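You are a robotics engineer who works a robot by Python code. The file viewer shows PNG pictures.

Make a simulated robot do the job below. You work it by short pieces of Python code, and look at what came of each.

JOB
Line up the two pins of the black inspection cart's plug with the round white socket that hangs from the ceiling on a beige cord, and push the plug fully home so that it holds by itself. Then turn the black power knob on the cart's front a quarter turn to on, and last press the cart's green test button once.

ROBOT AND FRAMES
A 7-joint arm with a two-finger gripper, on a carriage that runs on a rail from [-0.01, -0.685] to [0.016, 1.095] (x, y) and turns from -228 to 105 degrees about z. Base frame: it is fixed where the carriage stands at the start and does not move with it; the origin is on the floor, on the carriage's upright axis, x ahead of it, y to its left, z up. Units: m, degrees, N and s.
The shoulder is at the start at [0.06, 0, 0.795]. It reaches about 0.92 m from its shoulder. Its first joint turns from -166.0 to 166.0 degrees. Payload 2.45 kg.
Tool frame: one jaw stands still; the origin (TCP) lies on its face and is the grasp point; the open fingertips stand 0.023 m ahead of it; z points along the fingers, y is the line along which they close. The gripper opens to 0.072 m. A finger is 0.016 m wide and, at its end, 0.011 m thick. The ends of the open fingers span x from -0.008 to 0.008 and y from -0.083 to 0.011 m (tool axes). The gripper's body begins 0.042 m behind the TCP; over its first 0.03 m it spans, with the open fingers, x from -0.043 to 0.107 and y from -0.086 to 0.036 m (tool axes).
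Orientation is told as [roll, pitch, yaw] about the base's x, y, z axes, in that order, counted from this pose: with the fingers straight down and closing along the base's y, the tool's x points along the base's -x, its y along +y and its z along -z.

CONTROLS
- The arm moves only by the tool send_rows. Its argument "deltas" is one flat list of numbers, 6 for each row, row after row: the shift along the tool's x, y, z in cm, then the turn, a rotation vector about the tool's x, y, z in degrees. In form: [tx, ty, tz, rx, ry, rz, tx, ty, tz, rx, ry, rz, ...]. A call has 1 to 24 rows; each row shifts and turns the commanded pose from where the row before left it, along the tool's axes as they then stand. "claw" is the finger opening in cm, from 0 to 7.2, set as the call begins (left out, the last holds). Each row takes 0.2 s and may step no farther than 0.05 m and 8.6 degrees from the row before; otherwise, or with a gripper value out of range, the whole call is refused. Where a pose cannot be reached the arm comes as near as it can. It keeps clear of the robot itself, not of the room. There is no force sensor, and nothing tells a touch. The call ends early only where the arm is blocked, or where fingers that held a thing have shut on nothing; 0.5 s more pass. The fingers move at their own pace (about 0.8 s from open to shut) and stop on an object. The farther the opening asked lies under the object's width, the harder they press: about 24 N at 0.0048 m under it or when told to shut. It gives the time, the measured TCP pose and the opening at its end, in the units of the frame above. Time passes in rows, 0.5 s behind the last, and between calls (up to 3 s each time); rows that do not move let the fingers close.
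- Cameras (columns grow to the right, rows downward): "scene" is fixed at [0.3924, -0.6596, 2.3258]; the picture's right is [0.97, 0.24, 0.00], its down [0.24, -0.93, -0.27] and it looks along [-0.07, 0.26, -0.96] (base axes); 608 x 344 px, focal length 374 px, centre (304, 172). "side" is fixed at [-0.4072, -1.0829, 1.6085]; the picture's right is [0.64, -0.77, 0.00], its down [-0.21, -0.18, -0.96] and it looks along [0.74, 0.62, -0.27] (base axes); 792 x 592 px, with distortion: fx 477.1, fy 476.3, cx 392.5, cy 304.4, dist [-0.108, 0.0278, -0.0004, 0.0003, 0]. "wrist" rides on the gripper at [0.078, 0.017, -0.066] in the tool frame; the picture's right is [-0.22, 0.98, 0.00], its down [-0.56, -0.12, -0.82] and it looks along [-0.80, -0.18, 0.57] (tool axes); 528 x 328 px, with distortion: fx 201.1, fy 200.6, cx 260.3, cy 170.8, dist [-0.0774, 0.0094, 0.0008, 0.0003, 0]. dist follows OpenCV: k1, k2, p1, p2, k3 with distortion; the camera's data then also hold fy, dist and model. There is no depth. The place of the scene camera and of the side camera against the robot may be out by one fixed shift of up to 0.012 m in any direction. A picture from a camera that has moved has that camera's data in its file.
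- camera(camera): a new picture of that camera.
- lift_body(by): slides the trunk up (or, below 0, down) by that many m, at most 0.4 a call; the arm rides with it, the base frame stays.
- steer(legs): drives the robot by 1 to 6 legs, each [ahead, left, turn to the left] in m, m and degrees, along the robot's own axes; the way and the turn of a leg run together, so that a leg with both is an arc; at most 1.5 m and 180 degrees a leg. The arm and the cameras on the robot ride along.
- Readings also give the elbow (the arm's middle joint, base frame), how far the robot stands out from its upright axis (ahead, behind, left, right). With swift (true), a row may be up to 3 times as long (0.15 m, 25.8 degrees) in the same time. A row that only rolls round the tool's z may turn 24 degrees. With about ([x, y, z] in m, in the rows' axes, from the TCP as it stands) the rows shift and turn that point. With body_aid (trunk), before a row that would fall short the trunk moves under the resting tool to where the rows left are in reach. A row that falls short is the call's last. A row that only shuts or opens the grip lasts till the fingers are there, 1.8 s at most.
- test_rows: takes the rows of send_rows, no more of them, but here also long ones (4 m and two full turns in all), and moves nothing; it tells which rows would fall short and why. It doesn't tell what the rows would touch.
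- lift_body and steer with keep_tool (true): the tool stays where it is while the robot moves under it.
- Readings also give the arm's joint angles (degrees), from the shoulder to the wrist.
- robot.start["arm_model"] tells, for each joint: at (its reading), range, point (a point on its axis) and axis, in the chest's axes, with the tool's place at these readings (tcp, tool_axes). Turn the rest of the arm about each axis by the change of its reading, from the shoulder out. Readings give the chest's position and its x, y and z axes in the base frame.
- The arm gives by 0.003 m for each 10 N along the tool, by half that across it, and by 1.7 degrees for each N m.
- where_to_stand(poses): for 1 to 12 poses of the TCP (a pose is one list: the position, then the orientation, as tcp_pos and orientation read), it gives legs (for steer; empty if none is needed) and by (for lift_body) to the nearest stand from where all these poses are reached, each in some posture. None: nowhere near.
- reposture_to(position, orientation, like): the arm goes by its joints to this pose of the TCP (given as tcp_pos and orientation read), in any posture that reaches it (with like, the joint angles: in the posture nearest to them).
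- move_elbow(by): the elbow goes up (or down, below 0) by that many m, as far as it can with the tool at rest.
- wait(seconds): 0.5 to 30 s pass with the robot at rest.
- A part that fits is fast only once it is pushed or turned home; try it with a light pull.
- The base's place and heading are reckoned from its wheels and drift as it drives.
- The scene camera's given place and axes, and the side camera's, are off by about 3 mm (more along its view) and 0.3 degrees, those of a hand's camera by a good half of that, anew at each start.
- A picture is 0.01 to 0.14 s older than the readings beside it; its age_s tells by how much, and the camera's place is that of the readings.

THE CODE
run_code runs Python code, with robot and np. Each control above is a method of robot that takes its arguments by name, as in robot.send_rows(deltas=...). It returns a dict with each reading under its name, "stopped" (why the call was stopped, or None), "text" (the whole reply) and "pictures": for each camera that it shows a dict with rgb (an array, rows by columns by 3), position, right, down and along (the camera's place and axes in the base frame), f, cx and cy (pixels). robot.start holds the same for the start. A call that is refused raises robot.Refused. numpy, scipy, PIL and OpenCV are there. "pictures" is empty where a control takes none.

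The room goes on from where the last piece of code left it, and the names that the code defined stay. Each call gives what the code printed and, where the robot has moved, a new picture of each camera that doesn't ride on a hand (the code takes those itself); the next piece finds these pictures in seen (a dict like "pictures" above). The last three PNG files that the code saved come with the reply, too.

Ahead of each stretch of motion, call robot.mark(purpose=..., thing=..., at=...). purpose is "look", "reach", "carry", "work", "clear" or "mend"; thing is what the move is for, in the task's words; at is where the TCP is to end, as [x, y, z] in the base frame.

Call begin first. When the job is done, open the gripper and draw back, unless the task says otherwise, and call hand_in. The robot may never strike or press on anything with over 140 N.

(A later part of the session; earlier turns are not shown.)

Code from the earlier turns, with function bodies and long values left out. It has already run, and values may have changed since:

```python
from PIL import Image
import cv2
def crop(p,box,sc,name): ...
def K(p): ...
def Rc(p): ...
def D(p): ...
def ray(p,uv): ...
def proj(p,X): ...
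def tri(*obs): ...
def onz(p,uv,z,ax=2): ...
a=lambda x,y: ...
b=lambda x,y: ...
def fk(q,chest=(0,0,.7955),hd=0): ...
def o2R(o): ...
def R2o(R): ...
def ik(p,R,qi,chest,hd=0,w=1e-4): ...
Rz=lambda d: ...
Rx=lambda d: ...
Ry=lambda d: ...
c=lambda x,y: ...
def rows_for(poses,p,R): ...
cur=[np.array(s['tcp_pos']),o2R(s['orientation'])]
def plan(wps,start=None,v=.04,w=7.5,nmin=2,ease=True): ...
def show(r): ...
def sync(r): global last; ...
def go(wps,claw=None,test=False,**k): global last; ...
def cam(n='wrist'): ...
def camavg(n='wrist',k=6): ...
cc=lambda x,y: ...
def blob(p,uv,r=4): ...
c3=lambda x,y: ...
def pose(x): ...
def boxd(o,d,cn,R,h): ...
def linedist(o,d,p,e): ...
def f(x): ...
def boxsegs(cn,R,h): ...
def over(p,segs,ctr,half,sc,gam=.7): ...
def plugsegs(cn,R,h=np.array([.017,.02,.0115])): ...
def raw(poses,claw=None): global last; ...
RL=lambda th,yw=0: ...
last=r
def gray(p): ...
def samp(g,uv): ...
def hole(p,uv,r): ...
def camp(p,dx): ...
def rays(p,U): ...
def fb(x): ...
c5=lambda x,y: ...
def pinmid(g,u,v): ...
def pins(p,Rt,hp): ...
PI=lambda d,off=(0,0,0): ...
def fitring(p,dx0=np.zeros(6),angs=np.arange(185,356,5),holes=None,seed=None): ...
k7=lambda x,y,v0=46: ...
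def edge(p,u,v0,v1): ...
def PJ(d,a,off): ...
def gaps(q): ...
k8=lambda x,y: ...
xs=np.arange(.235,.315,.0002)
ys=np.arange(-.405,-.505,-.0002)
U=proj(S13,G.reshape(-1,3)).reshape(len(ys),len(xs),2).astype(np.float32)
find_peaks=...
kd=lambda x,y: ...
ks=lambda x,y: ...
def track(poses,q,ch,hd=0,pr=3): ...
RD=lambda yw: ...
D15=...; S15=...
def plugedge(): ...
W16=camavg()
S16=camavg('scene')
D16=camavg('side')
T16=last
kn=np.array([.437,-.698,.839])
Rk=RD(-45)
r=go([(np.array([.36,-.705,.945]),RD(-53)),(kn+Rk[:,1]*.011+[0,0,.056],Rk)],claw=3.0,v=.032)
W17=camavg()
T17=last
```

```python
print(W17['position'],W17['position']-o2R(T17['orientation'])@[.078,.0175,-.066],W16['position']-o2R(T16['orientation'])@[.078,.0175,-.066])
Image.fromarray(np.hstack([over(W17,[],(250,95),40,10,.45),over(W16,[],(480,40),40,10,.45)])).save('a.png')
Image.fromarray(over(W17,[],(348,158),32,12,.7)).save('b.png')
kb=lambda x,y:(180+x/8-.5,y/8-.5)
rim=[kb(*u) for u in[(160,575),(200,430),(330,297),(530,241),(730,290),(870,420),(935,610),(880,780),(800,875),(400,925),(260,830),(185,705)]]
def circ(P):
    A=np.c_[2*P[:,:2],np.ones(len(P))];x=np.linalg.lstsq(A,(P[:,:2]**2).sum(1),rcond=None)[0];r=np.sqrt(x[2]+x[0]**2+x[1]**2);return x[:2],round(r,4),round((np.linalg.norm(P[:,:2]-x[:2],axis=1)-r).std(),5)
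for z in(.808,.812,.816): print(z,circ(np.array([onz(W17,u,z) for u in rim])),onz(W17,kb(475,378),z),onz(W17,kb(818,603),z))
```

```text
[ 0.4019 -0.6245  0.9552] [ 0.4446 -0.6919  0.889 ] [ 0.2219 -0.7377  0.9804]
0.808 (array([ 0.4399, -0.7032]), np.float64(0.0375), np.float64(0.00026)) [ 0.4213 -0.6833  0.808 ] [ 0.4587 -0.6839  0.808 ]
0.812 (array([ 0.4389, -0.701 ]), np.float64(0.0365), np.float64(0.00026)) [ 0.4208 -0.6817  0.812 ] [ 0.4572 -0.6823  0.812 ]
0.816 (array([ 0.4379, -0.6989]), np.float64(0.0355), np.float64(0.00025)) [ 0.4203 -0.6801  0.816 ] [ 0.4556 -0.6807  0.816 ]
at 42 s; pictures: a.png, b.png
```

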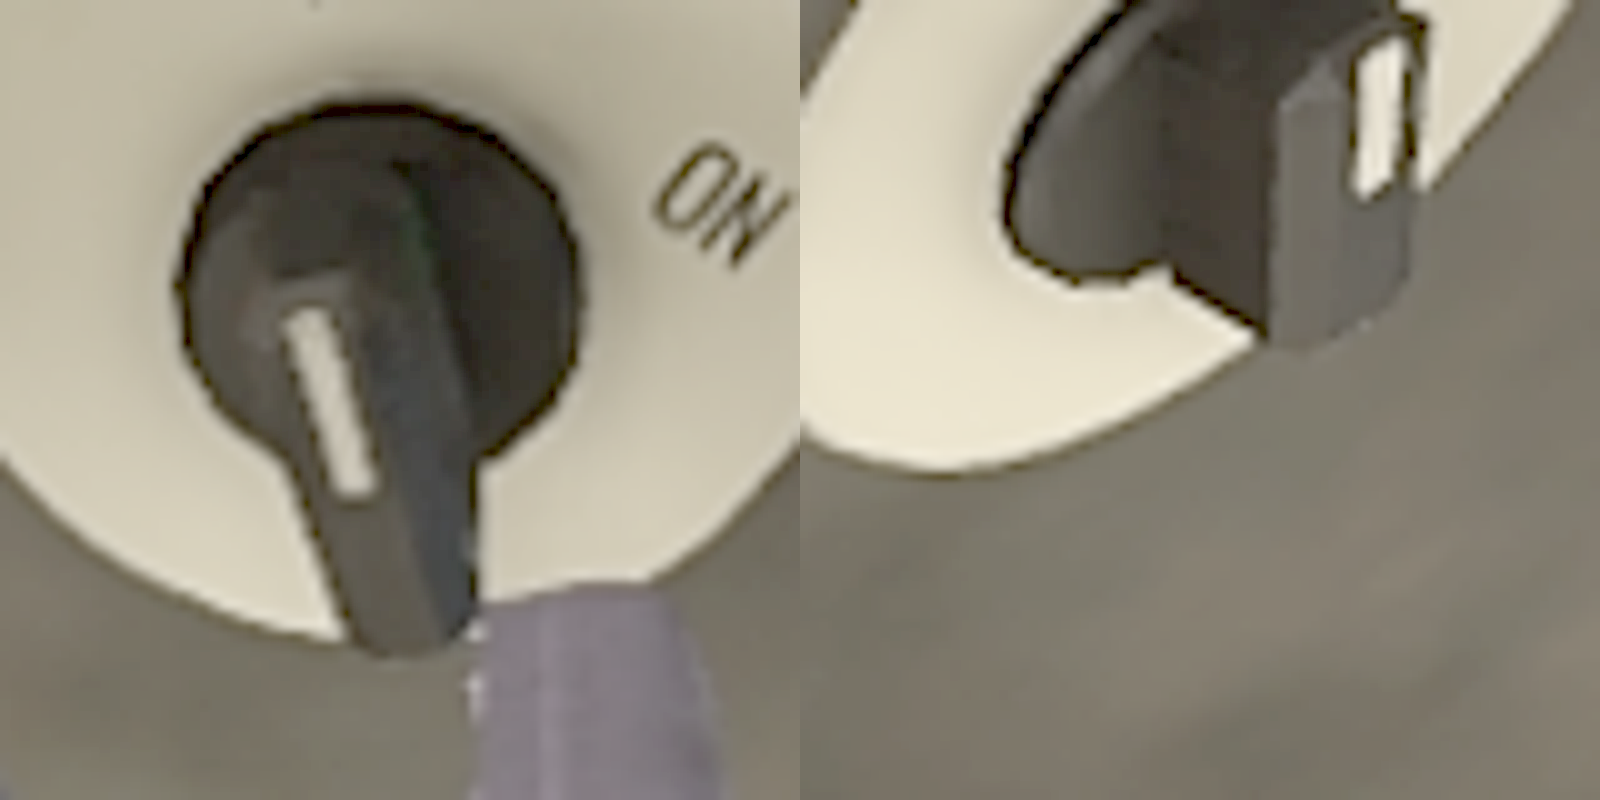

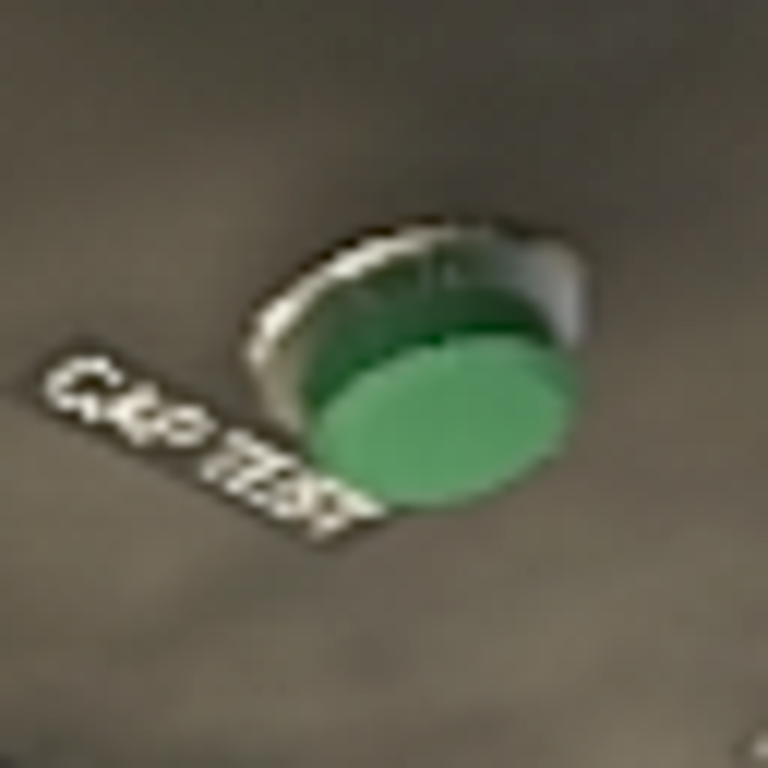

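```python
k17=lambda x,y:(210+x/10-.5,55+y/10-.5);k16=lambda x,y:(440+(x-800)/10-.5,y/10-.5)
A=tri((W17,k17(303,313)),(W16,k16(1381,45)));B=tri((W17,k17(357,494)),(W16,k16(1379,192)));print(A,B)
zt=(A[0][2]+B[0][2])/2
a1,b1=onz(W17,k17(303,313),zt),onz(W17,k17(357,494),zt);print(a1,b1,np.degrees(np.arctan2(*(a1-b1)[1::-1])))
for u in[(395,658),(350,640),(445,640),(298,290)]: print(u,onz(W17,k17(*u),zt))
rim16=[k16(*u) for u in[(805,435),(880,465),(960,473),(1100,435),(1240,352),(1450,160),(1560,10)]]
for z in(.808,.812,.816):
    cc_,rr,_=circ(np.array([onz(W17,u,z) for u in rim]));print(z,cc_,(np.linalg.norm(np.array([onz(W16,u,z)[:2] for u in rim16])-cc_,axis=1)-rr).round(4))
for z in (.815,.82,.825):print(z,onz(W16,k16(1168,270),z),onz(W17,k17(400,165),z),onz(W17,k17(265,190),z))
print('green',onz(W17,(316+443/12-.5,126+420/12-.5),.823))
```

```text
(array([ 0.4283, -0.6902,  0.8401]), [0.0007, 0.0007]) (array([ 0.4377, -0.6999,  0.8413]), [0.0004, 0.0004])
[ 0.4286 -0.6906  0.8407] [ 0.4381 -0.7007  0.8407] 133.47480390869606
(395, 658) [ 0.4474 -0.7117  0.8407]
(350, 640) [ 0.4438 -0.712   0.8407]
(445, 640) [ 0.4496 -0.7083  0.8407]
(298, 290) [ 0.4276 -0.6894  0.8407]
0.808 [ 0.4399 -0.7032] [-0.0013 -0.0018 -0.0011 -0.0006 -0.0006  0.0001  0.0006]
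0.812 [ 0.4389 -0.701 ] [ 0.0014  0.0002  0.0001 -0.0006 -0.0017 -0.0021 -0.002 ]
0.816 [ 0.4379 -0.6989] [ 0.0043  0.0024  0.0015 -0.0004 -0.0026 -0.0044 -0.0046]
0.815 [ 0.4486 -0.7141  0.815 ] [ 0.4348 -0.6913  0.815 ] [ 0.4275 -0.6982  0.815 ]
0.82 [ 0.4436 -0.7129  0.82  ] [ 0.4336 -0.6889  0.82  ] [ 0.4266 -0.6955  0.82  ]
0.825 [ 0.4386 -0.7117  0.825 ] [ 0.4325 -0.6865  0.825 ] [ 0.4257 -0.6929  0.825 ]
green [ 0.575 -0.712  0.823]
at 42 s; pictures: none, as the robot has not moved
```

```python
cur[0]=np.array([.444,-.6912,.8897])
kn=np.array([.4385,-.7008,.8475]);Rk=RD(-46)
pk=kn+Rk[:,1]*.0068
robot.mark(purpose='reach',thing="the black power knob",at=pk.tolist())
r=go([(pk+Rk[:,1]*.002+[0,0,.016],Rk),(pk,Rk)],claw=2.2,v=.012)
W18=camavg();T18=last
ksg=lambda an:boxsegs(np.array([.4385,-.7008,.830]),Rz(an),np.array([.015,.005,.0107]))
Image.fromarray(np.hstack([over(W18,ksg(134),(245,115),64,7,.55),over(W18,[],(245,115),64,7,.55)])).save('a.png')
```

```text
{'stopped': None, 't': 43.7, 'tcp_pos': [0.4445, -0.6976, 0.8516], 'orientation': [-0.2, 0.1, -45.7], 'gripper_width': 0.0221, 'joint angles': [13.9, 9.5, 14.0, 113.8, -21.0, 67.2, 28.3], 'elbow': [0.1521, -0.6988, 1.1767], 'trunk travel left (down, up)': [-0.266, 0.324], 'robot x, y, heading': [-0.0114, -0.6842, -0.6], 'chest position': [-0.0096, -0.6816, 0.7826]}
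5 rows; err mm [ 1.1085 -1.5237  4.1   ] deg [-0.0676  0.2132  0.3002]
at 44 s; pictures: scene, side, a.png
```

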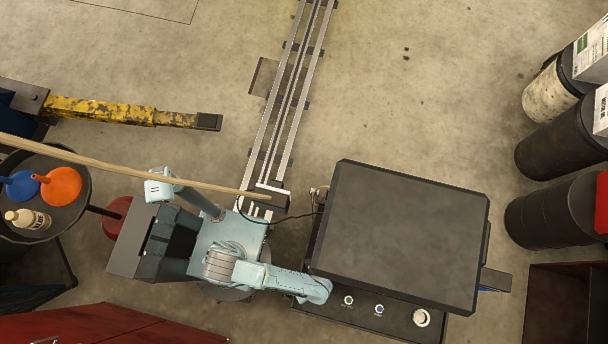

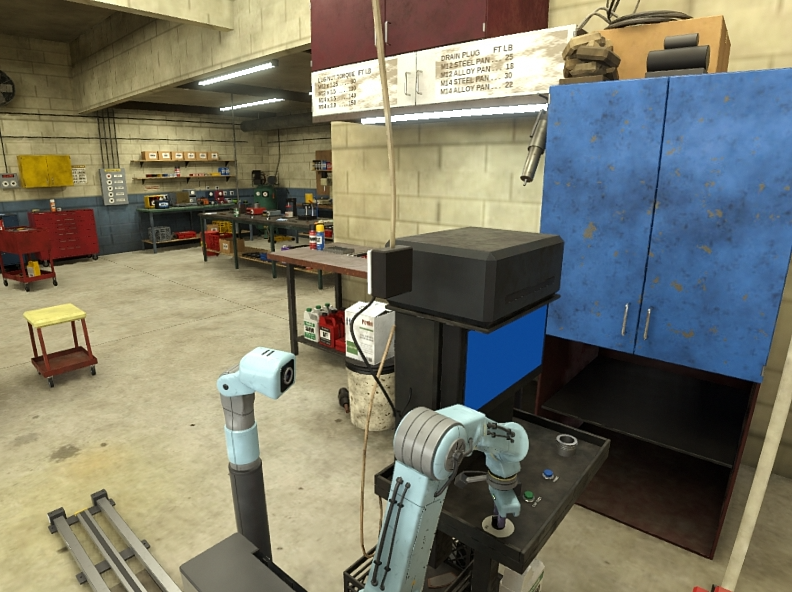

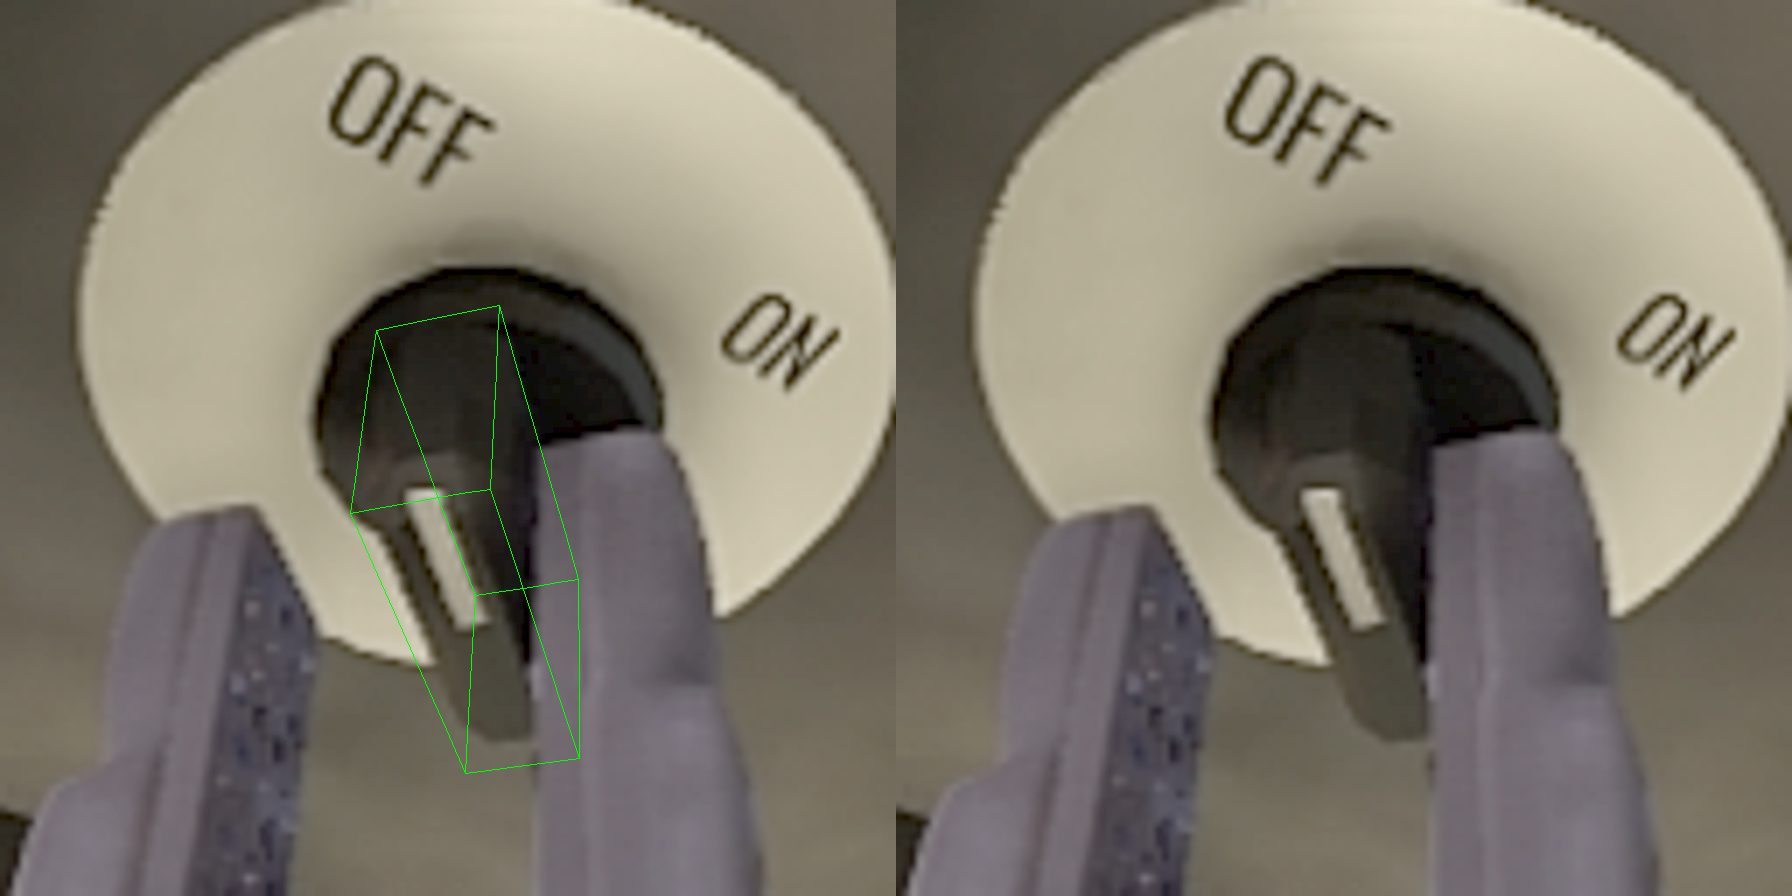

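```python
rr_=robot.camera(camera='wrist');print(rr_['text'][:200]);W18b=camavg();print(W18['position'],W18b['position'],np.abs(gray(W18)-gray(W18b)).mean())
k18=lambda x,y:(181+(x-896)/7-.5,51+y/7-.5)
for u17,u16,u18 in[((303,313),(1381,45),(1319,489)),((357,494),(1379,192),(1368,626))]:
    print(tri((W18,k18(*u18)),(W16,k16(*u16))),tri((W18,k18(*u18)),(W17,k17(*u17))))
rim18=[k18(*u) for u in[(975,320),(1010,180),(1130,55),(1250,8),(1500,10),(1650,85),(1750,190),(1790,290),(1750,500),(1640,605),(1300,662),(1220,637),(1040,495),(990,400)]]
for z in(.808,.811,.814): print(z,circ(np.array([onz(W18,u,z) for u in rim18])),circ(np.array([onz(W17,u,z) for u in rim])))
for z in (.839,.841):print(z,onz(W18,k18(1319,489),z),onz(W18,k18(1368,626),z))
for z in (.816,.819,.822):print('base top edge',z,[onz(W18,k18(*u),z)[:2] for u in[(1400,323),(1480,355),(1530,410)]])
print('tcp by camera',W18['position']-o2R(T18['orientation'])@[.078,.0175,-.066])
```

```text
taken
[ 0.4024 -0.6296  0.9151] [ 0.4024 -0.6296  0.9151] 1.8375831485587584
(array([ 0.4282, -0.6897,  0.8397]), [0.0, 0.0]) (array([ 0.4304, -0.695 ,  0.8332]), [0.0, 0.0])
(array([ 0.4375, -0.6995,  0.8405]), [0.0004, 0.0004]) (array([ 0.4401, -0.7049,  0.8343]), [0.0, 0.0])
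0.808 (array([ 0.4397, -0.7027]), np.float64(0.0368), np.float64(0.00022)) (array([ 0.4399, -0.7032]), np.float64(0.0375), np.float64(0.00026))
0.811 (array([ 0.4387, -0.7006]), np.float64(0.0358), np.float64(0.00021)) (array([ 0.4392, -0.7015]), np.float64(0.0367), np.float64(0.00026))
0.814 (array([ 0.4376, -0.6986]), np.float64(0.0348), np.float64(0.00021)) (array([ 0.4384, -0.6999]), np.float64(0.036), np.float64(0.00025))
0.839 [ 0.4284 -0.6903  0.839 ] [ 0.4379 -0.7005  0.839 ]
0.841 [ 0.4277 -0.6887  0.841 ] [ 0.437  -0.6986  0.841 ]
base top edge 0.816 [array([ 0.4338, -0.6897]), array([ 0.441 , -0.6889]), array([ 0.4476, -0.6913])]
base top edge 0.819 [array([ 0.4329, -0.6879]), array([ 0.4398, -0.6871]), array([ 0.4462, -0.6895])]
base top edge 0.822 [array([ 0.4319, -0.6861]), array([ 0.4386, -0.6853]), array([ 0.4449, -0.6876])]
tcp by camera [ 0.4441 -0.6977  0.849 ]
at 44 s; pictures: none, as the robot has not moved
```

```python
cur[0]=np.array([.4443,-.6977,.8503])
p=cur[0]+Rk@[.0017,-.0008,.0015]
robot.mark(purpose='work',thing="the black power knob",at=[.442,-.704,.849])
r=raw([(p,Rk),(p,Rk)],claw=0)
wd=r['gripper_width']
if not r['stopped'] and .006<wd<.014:
    ht=wd/2+.0004;ax=p-Rk[:,1]*ht
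    angs=np.cumsum([4,8.3,8.3,8.3,8.3,8.3,8.3,8.3,8.3,8.3,8.3,4])
    pl=[(ax+RD(-46-t)[:,1]*ht,RD(-46-t)) for t in angs]
    t=robot.test_rows(deltas=rows_for(pl,*cur))['text'];print(t)
    if 'every row' in t: r=raw(pl)
W19=camavg();T19=last;crop(W19,(0,0,528,328),2,'a.png')
Image.fromarray(np.hstack([over(W19,ksg(44),(245,115),64,7,.55),over(camavg('side'),[],(500,500),64,7,.7)])).save('b.png')
```

```text
{'stopped': None, 't': 44.2, 'tcp_pos': [0.4434, -0.6968, 0.8504], 'orientation': [0.0, 0.2, -45.8], 'gripper_width': 0.0109, 'joint angles': [13.9, 9.2, 14.0, 114.2, -20.9, 66.8, 28.4], 'elbow': [0.1497, -0.7006, 1.1804], 'trunk travel left (down, up)': [-0.266, 0.324], 'robot x, y, heading': [-0.0113, -0.6842, -0.6], 'chest position': [-0.0095, -0.6816, 0.7827]}
err mm [0.8564 0.2328 1.6   ] deg [0.1436 0.1392 0.2   ]
every row is in reach
{'stopped': None, 't': 47.0, 'tcp_pos': [0.4441, -0.7044, 0.8503], 'orientation': [0.1, -0.1, -136.0], 'gripper_width': 0.0109, 'joint angles': [4.6, 9.1, 2.4, 114.0, -18.7, 66.6, 115.4], 'elbow': [0.1523, -0.6918, 1.1785], 'trunk travel left (down, up)': [-0.266, 0.324], 'robot x, y, heading': [-0.0113, -0.6842, -0.6], 'chest position': [-0.0093, -0.6817, 0.7826]}
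err mm [1.7748 0.975  1.5   ] deg [-0.1414  0.0037  1.0001]
at 47 s; pictures: scene, side, a.png, b.png
```

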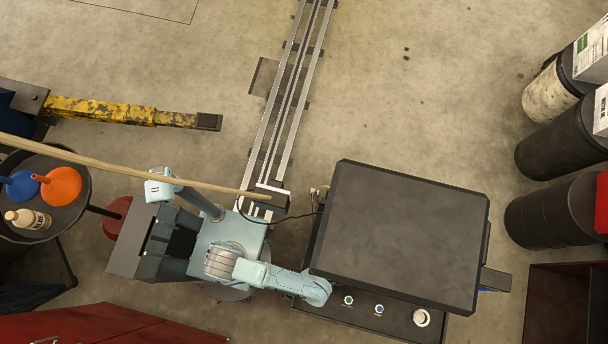

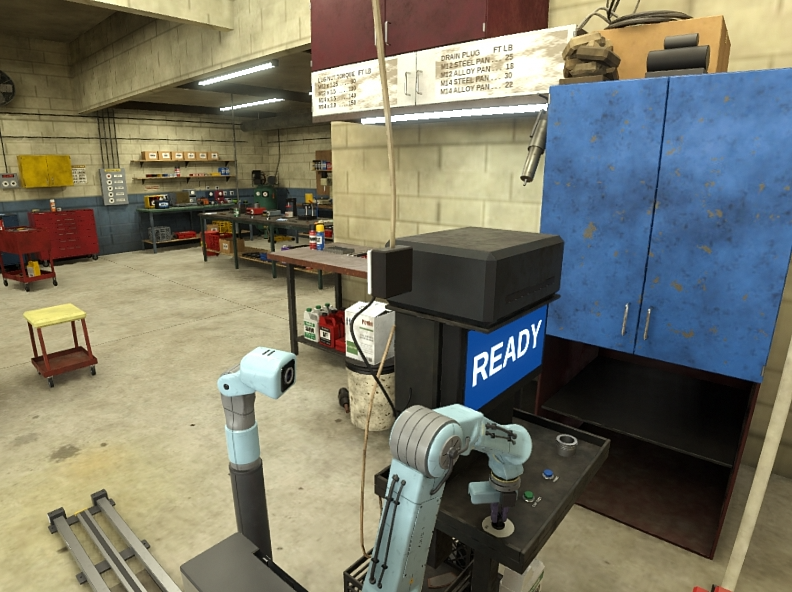

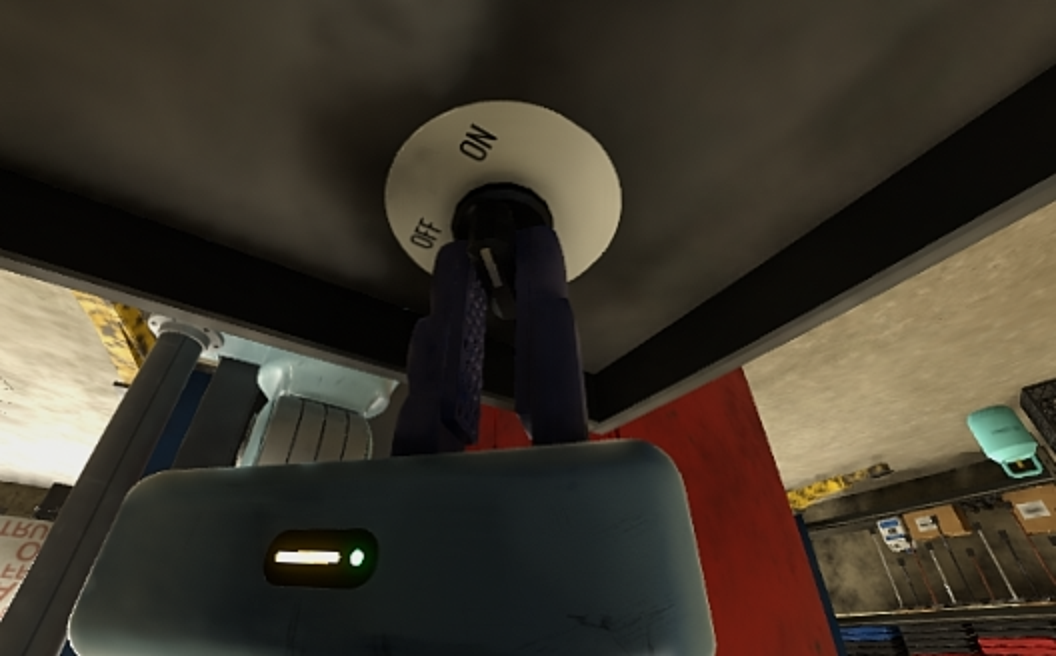

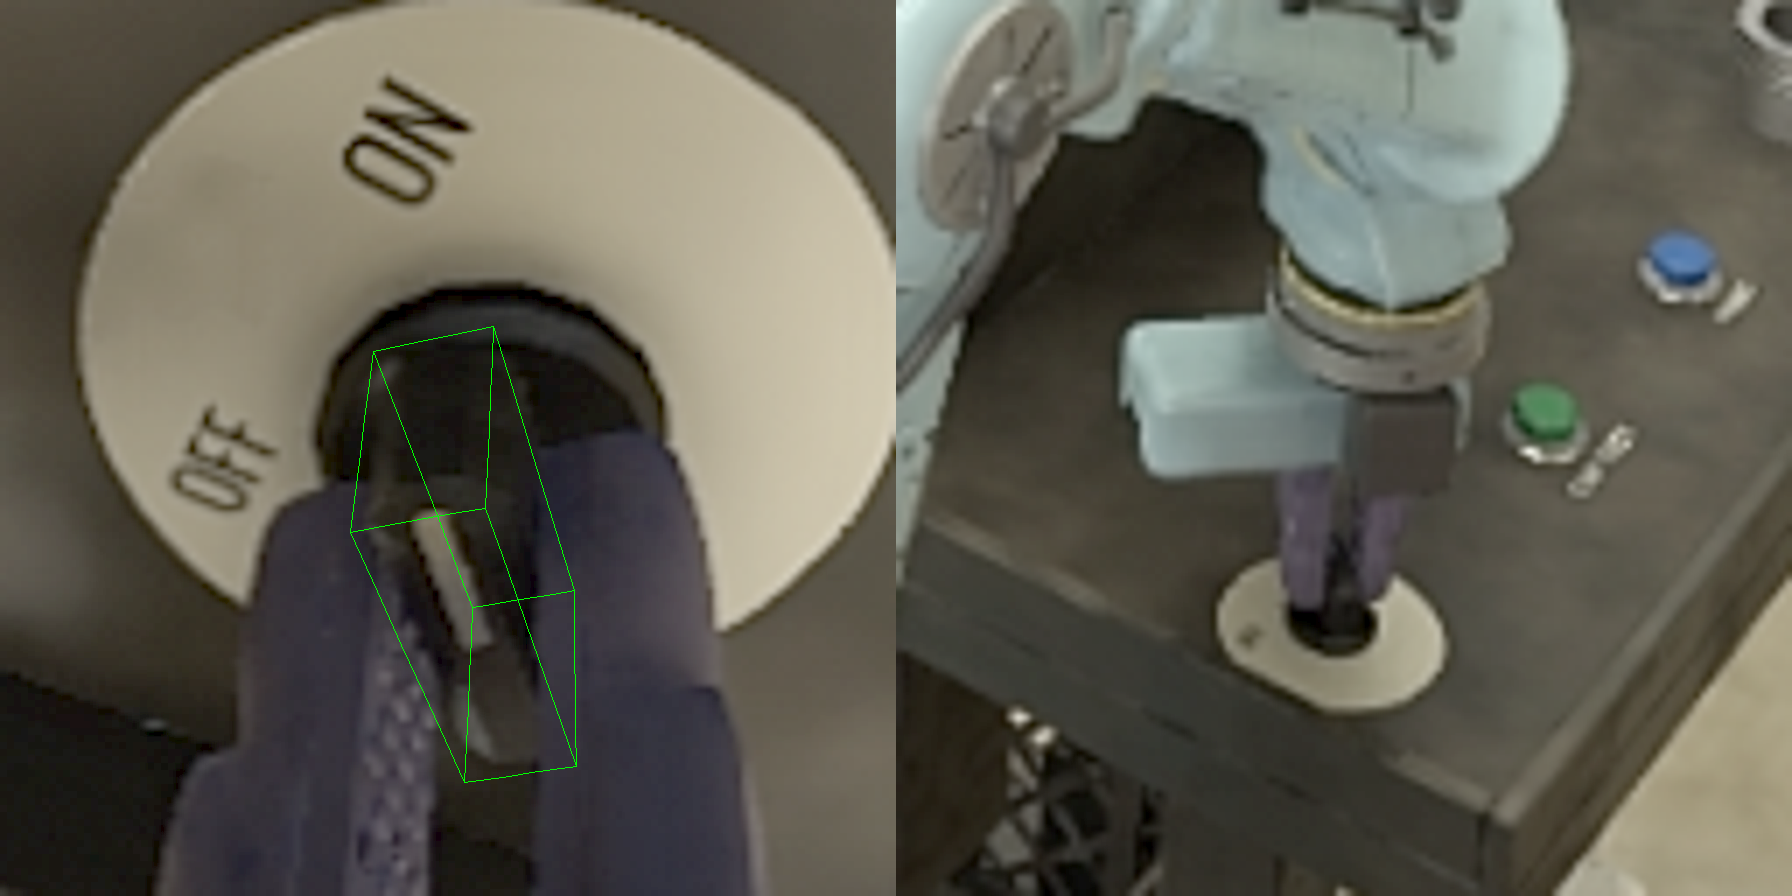

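```python
Rb=RD(-136.3);p0=cur[0].copy()
gb=np.array([.5755,-.711,.823])
ph=gb-Rb[:,1]*.0055+[-.001,0,.023+.018]
robot.mark(purpose='clear',thing="the black power knob",at=(p0+[0,0,.03]).tolist())
pl=[(p0,Rb),(p0+Rb[:,1]*.0025+[0,0,.006],Rb),(p0+Rb[:,1]*.0035+[0,0,.02],Rb),(p0+Rb[:,1]*.004+[.002,0,.032],Rb)]
r=raw(pl,claw=2.0)
if not r['stopped']:
    robot.mark(purpose='reach',thing="the green test button",at=ph.tolist())
    r=go([(np.array([.52,-.707,.884]),Rb),(ph,Rb)],v=.028)
W20=camavg();T20=last;crop(W20,(0,0,528,328),2,'a.png');D20=camavg('side')
Image.fromarray(np.hstack([over(W20,[],(260,90),48,9,.7),over(D20,[],(515,500),48,9,.7)])).save('b.png')
```

```text
{'stopped': None, 't': 48.2, 'tcp_pos': [0.445, -0.7052, 0.8813], 'orientation': [0.1, 0.0, -136.0], 'gripper_width': 0.0201, 'joint angles': [4.7, 7.6, 2.2, 110.3, -20.7, 73.0, 112.9], 'elbow': [0.1411, -0.6885, 1.1821], 'trunk travel left (down, up)': [-0.266, 0.324], 'robot x, y, heading': [-0.0114, -0.6842, -0.6], 'chest position': [-0.0097, -0.6815, 0.7826]}
err mm [-2.0887  3.0669  0.5   ] deg [-0.0721 -0.0693  0.3   ]
{'stopped': None, 't': 49.6, 'tcp_pos': [0.5674, -0.7037, 0.8626], 'orientation': [-0.1, -0.2, -136.2], 'gripper_width': 0.0201, 'joint angles': [4.8, 24.9, 4.4, 87.9, -24.7, 79.8, 112.8], 'elbow': [0.2536, -0.6991, 1.1334], 'trunk travel left (down, up)': [-0.266, 0.324], 'robot x, y, heading': [-0.0114, -0.6842, -0.6], 'chest position': [-0.0097, -0.6815, 0.7826]}
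5 rows; err mm [-3.3001  3.3237 -1.4   ] deg [-0.0661  0.2136  0.0998]
at 50 s; pictures: scene, side, a.png, b.png
```

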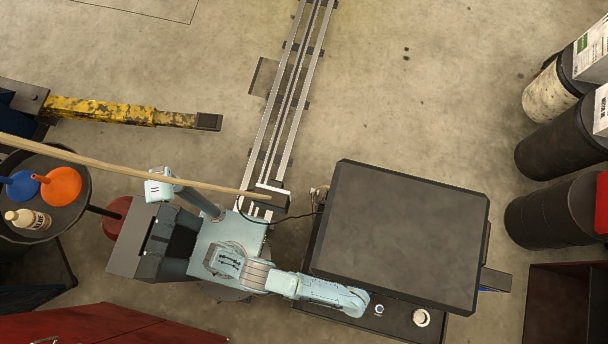

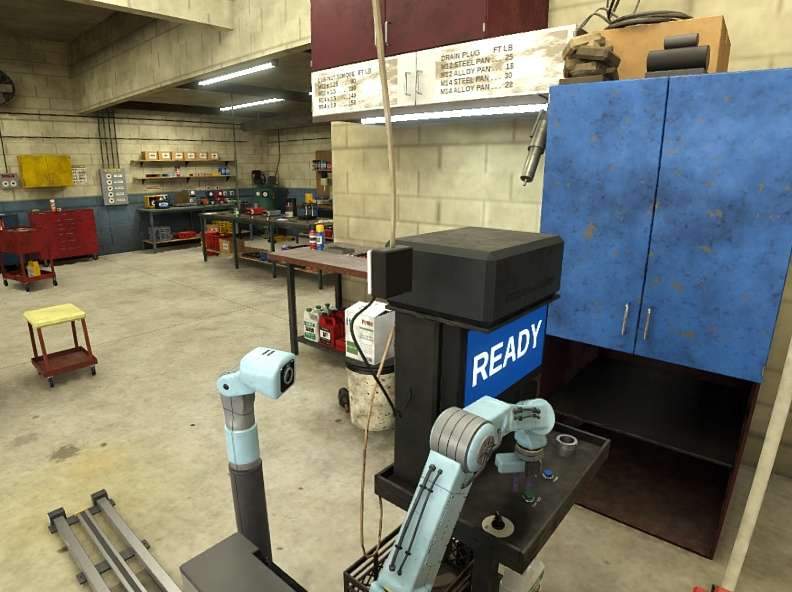

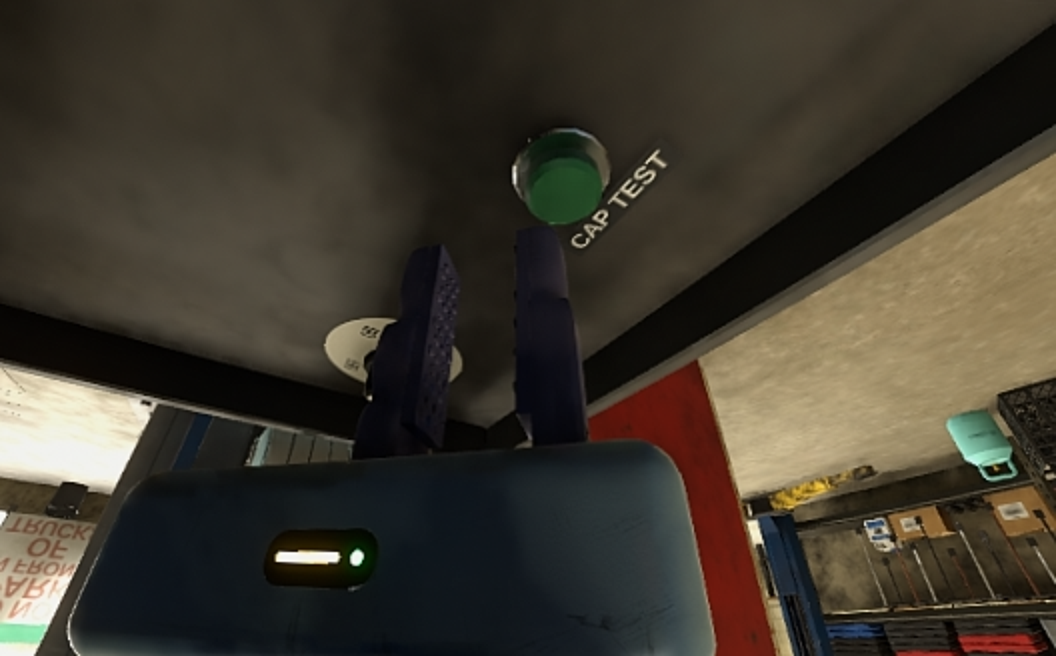

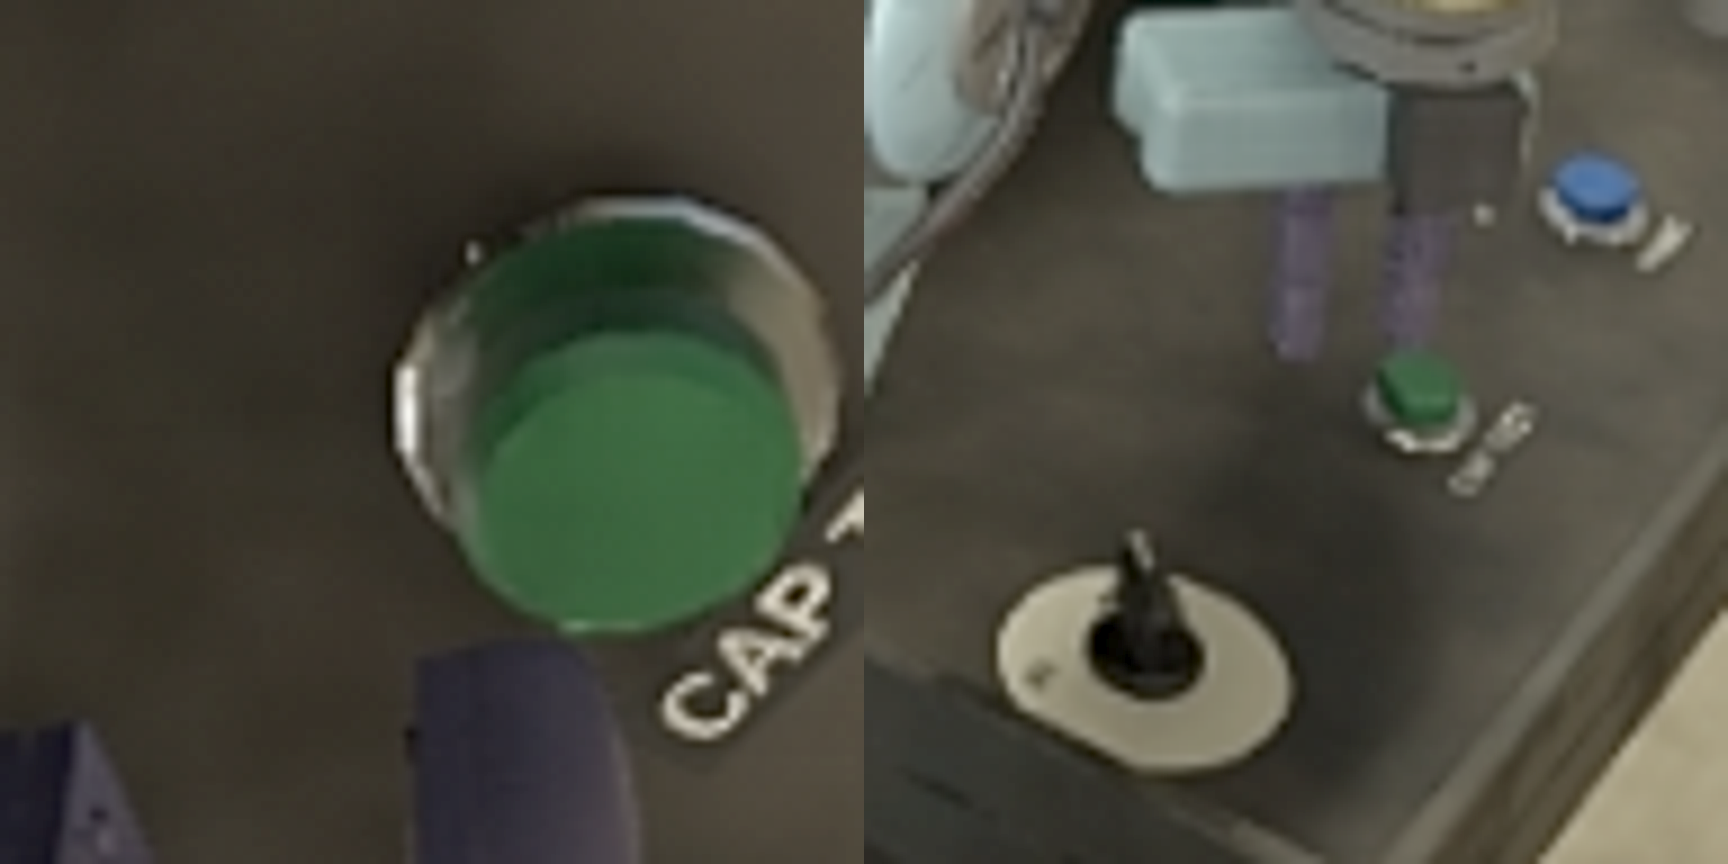

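```python
k20=lambda x,y:(212+x/9-.5,42+y/9-.5)
Gb=tri((W20,k20(640,503)),(W17,(316+443/12-.5,126+420/12-.5)));print(Gb)
print(proj(W18,Gb[0]));Image.fromarray(over(W18,[(Gb[0]-[.01,0,0],Gb[0]+[.01,0,0]),(Gb[0]-[0,.01,0],Gb[0]+[0,.01,0])],Gb[0],24,14,.7)).save('a.png')
top=[k20(*u) for u in[(485,500),(520,420),(600,378),(680,372),(770,410),(800,480),(770,565),(700,618),(620,632),(530,605)]]
for z in(.820,.823,.826):print(z,circ(np.array([onz(W20,u,z) for u in top])))
tc=W20['position']-o2R(T20['orientation'])@[.078,.0175,-.066];print(tc,T20['tcp_pos'],tc+Rb@[0,.0055,.023])
```

```text
(array([ 0.5794, -0.7146,  0.8198]), [0.0003, 0.0003])
[[370.4976 188.9096]]
0.82 (array([ 0.579 , -0.7151]), np.float64(0.0109), np.float64(0.00018))
0.823 (array([ 0.5806, -0.7137]), np.float64(0.0106), np.float64(0.00018))
0.826 (array([ 0.5822, -0.7123]), np.float64(0.0103), np.float64(0.00017))
[ 0.5681 -0.7051  0.8628] [0.5674, -0.7037, 0.8626] [ 0.5719 -0.7091  0.8398]
at 50 s; pictures: a.png
```

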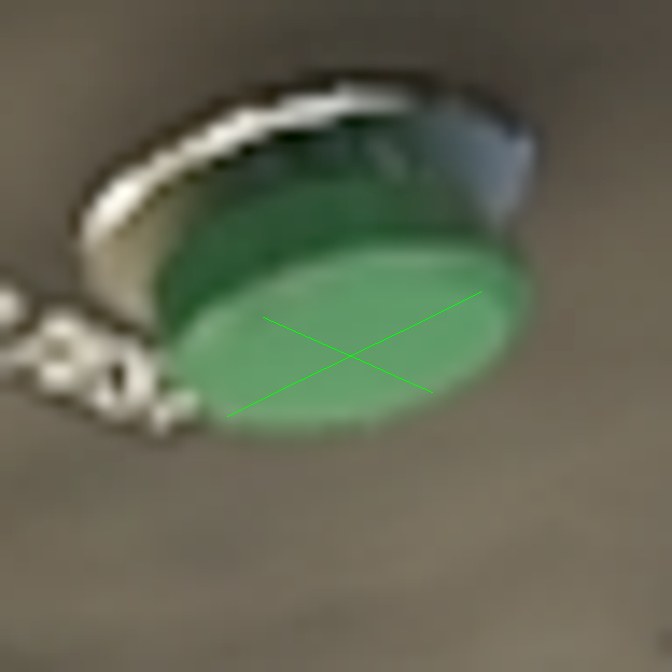

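```python
cur[0]=np.array([.5678,-.7044,.8627])
pb=np.array([.5794,-.7146,.820])-Rb@[0,.0055,.023]
robot.mark(purpose='work',thing="the green test button",at=(pb-[0,0,.007]).tolist())
pl=[((cur[0]+pb)/2+[0,0,.004],Rb)]+[(pb+[0,0,z],Rb) for z in(.007,.002,-.0015,-.0045,-.007)]
r=raw(pl)
W21=camavg();T21=last;D21=camavg('side')
Image.fromarray(np.hstack([over(W21,[],(265,110),48,9,.7),over(D21,[],(528,495),24,18,.7)])).save('b.png')
```

```text
{'stopped': None, 't': 51.0, 'tcp_pos': [0.5779, -0.7103, 0.8432], 'orientation': [0.2, -0.1, -136.2], 'gripper_width': 0.0201, 'joint angles': [5.1, 27.0, 4.0, 88.1, -23.6, 76.5, 113.4], 'elbow': [0.2664, -0.702, 1.1293], 'trunk travel left (down, up)': [-0.266, 0.324], 'robot x, y, heading': [-0.0113, -0.6842, -0.6], 'chest position': [-0.0101, -0.6815, 0.7828]}
err mm [2.2999 0.3237 7.2   ] deg [-0.2136 -0.0661  0.1002]
at 51 s; pictures: scene, side, b.png
```

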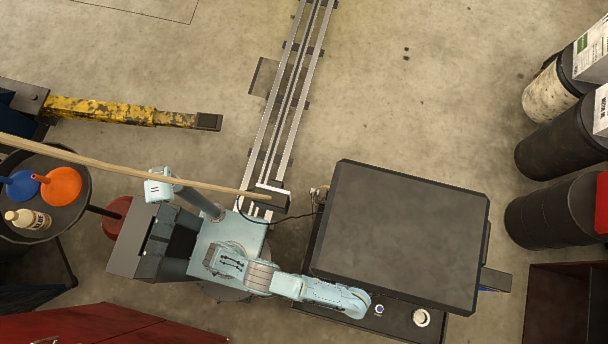

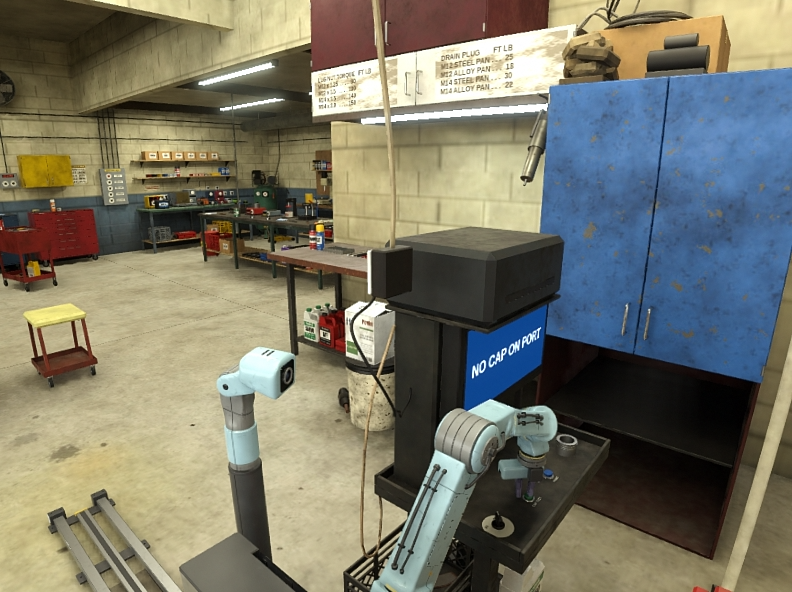

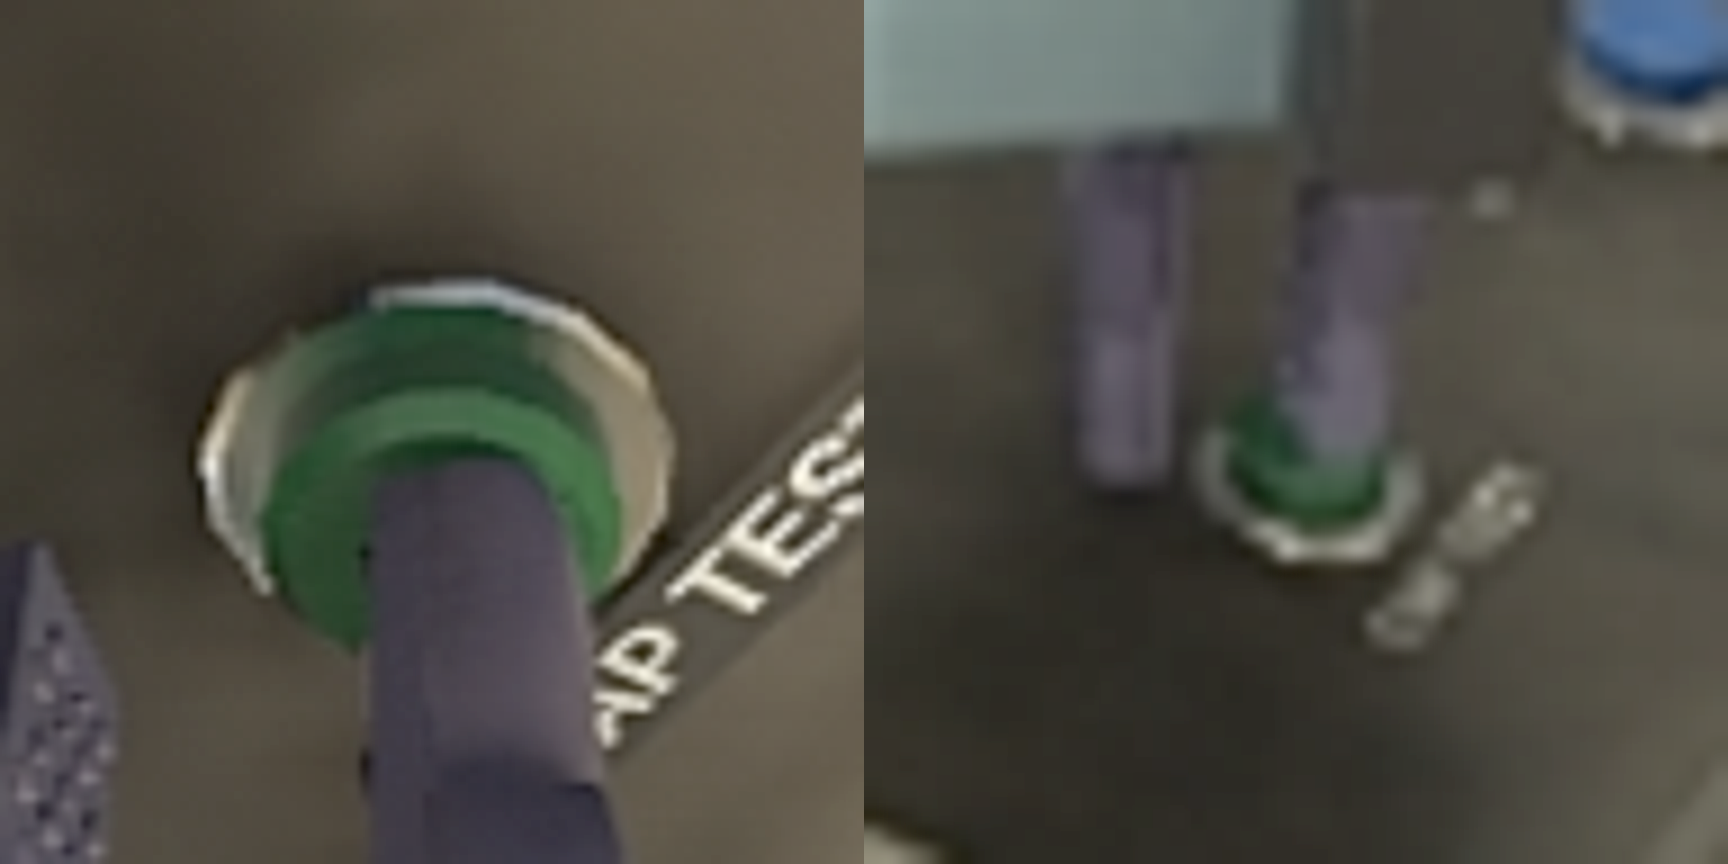

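```python
pe=np.array([.52,-.77,.965])
robot.mark(purpose='clear',thing="the green test button",at=pe.tolist())
r=go([(cur[0]+[0,0,.045],Rb),(pe,Rb)],claw=7.2,v=.032)
print(plugedge())
W22=camavg();D22=camavg('side');S22=camavg('scene');crop(W22,(0,0,528,328),2,'a.png')
Image.fromarray(np.hstack([over(W22,ksg(44),np.array([.4385,-.7008,.825]),32,10,.6),over(D22,[],(515,505),40,8,.7),over(S22,[],(277,190),32,10,.8)])).save('b.png')
```

```text
{'stopped': None, 't': 52.9, 'tcp_pos': [0.5205, -0.7688, 0.9692], 'orientation': [0.1, -0.1, -136.2], 'gripper_width': 0.0718, 'joint angles': [10.3, 16.5, 0.8, 82.1, -30.0, 97.6, 96.3], 'elbow': [0.2001, -0.7119, 1.1615], 'trunk travel left (down, up)': [-0.266, 0.324], 'robot x, y, heading': [-0.0114, -0.6842, -0.6], 'chest position': [-0.0097, -0.6815, 0.7826]}
7 rows; err mm [0.5 1.2 4.2] deg [-0.1414  0.0031  0.1001]
[-406.8 -456.8 -484.4 -503.8]
at 53 s; pictures: scene, side, a.png, b.png
```

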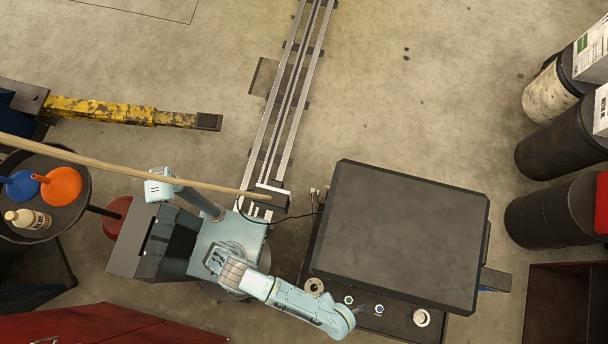

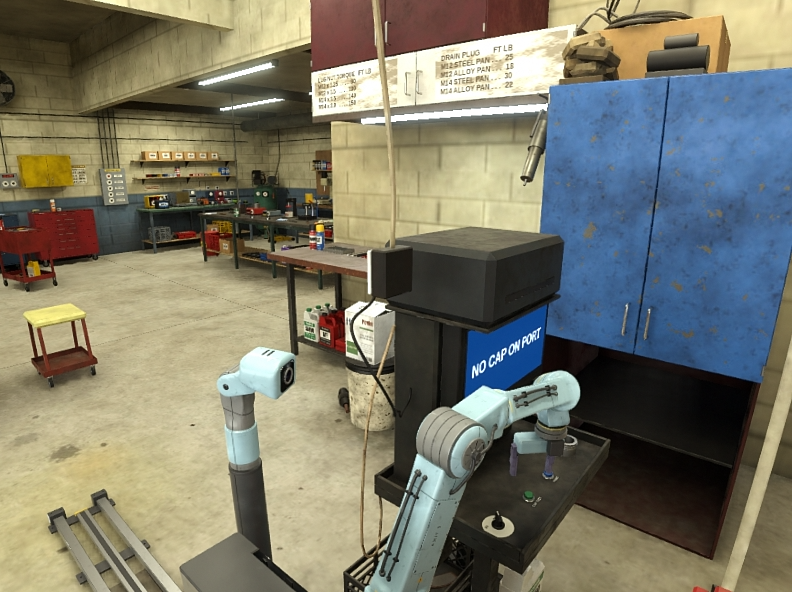

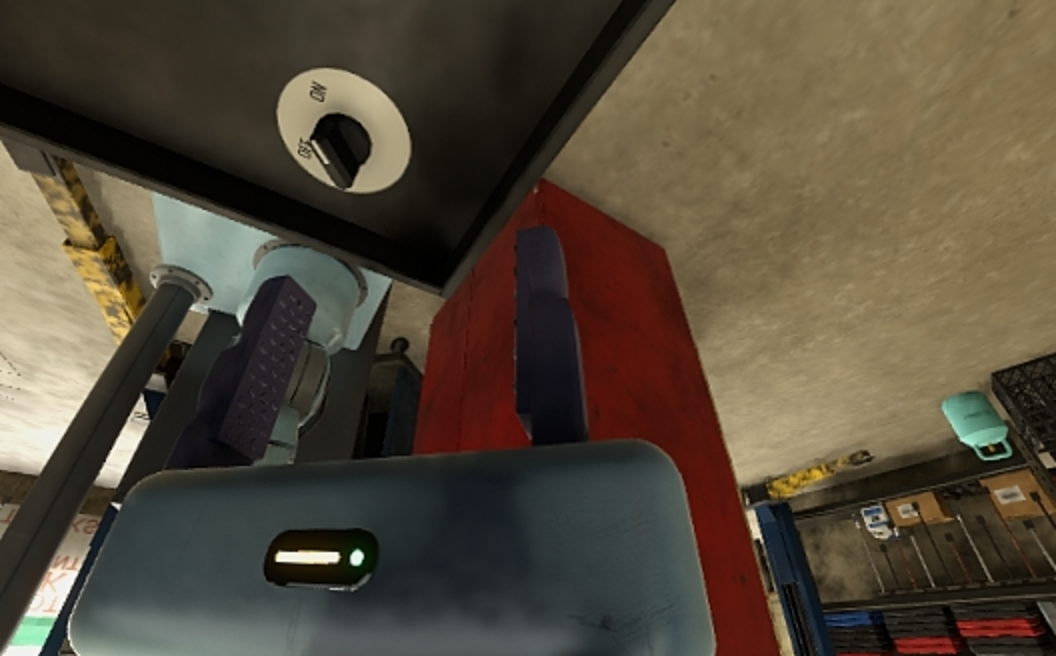

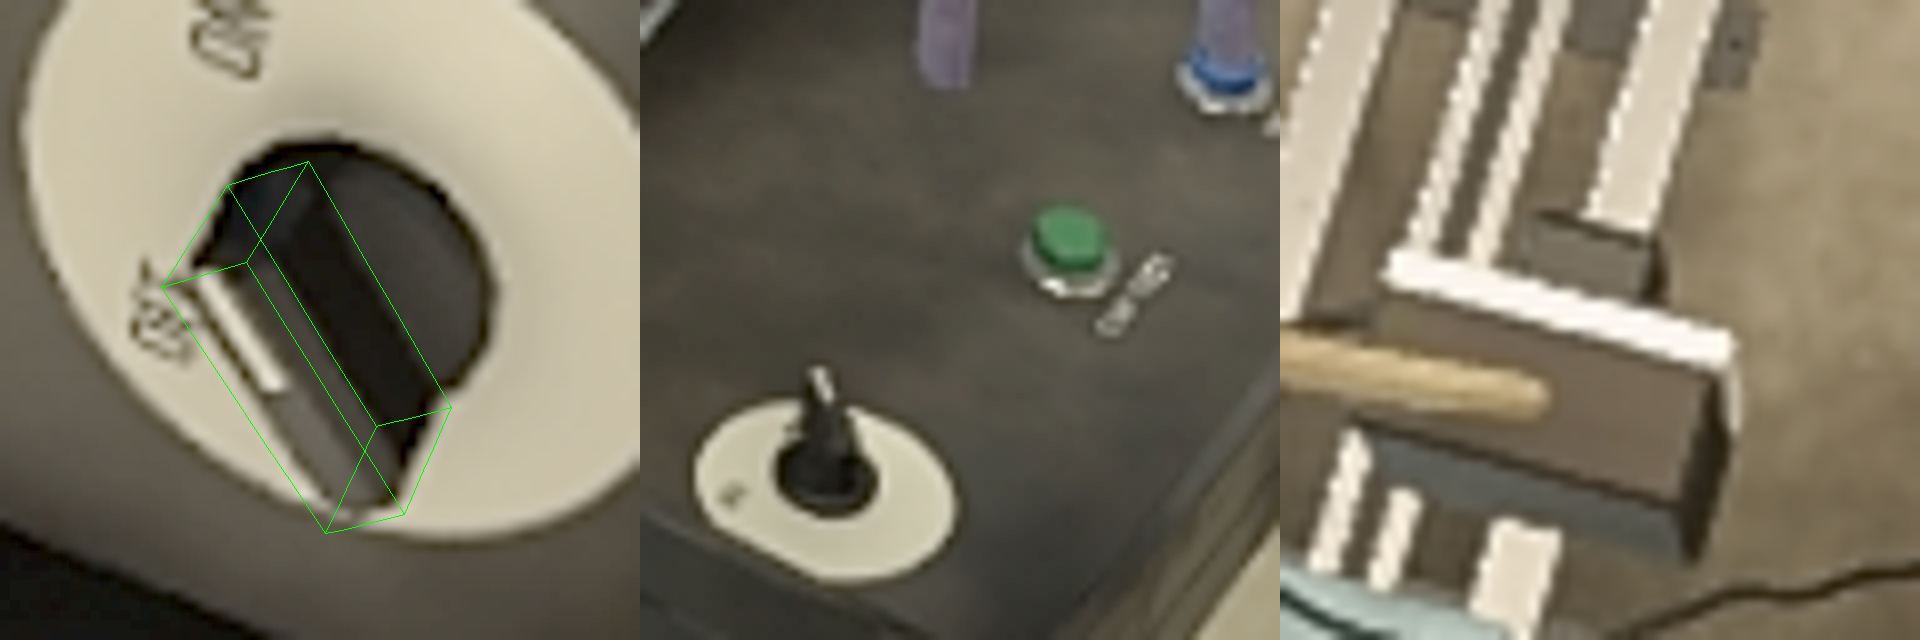

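Request:
hand_in()

```text
Handed in.
```

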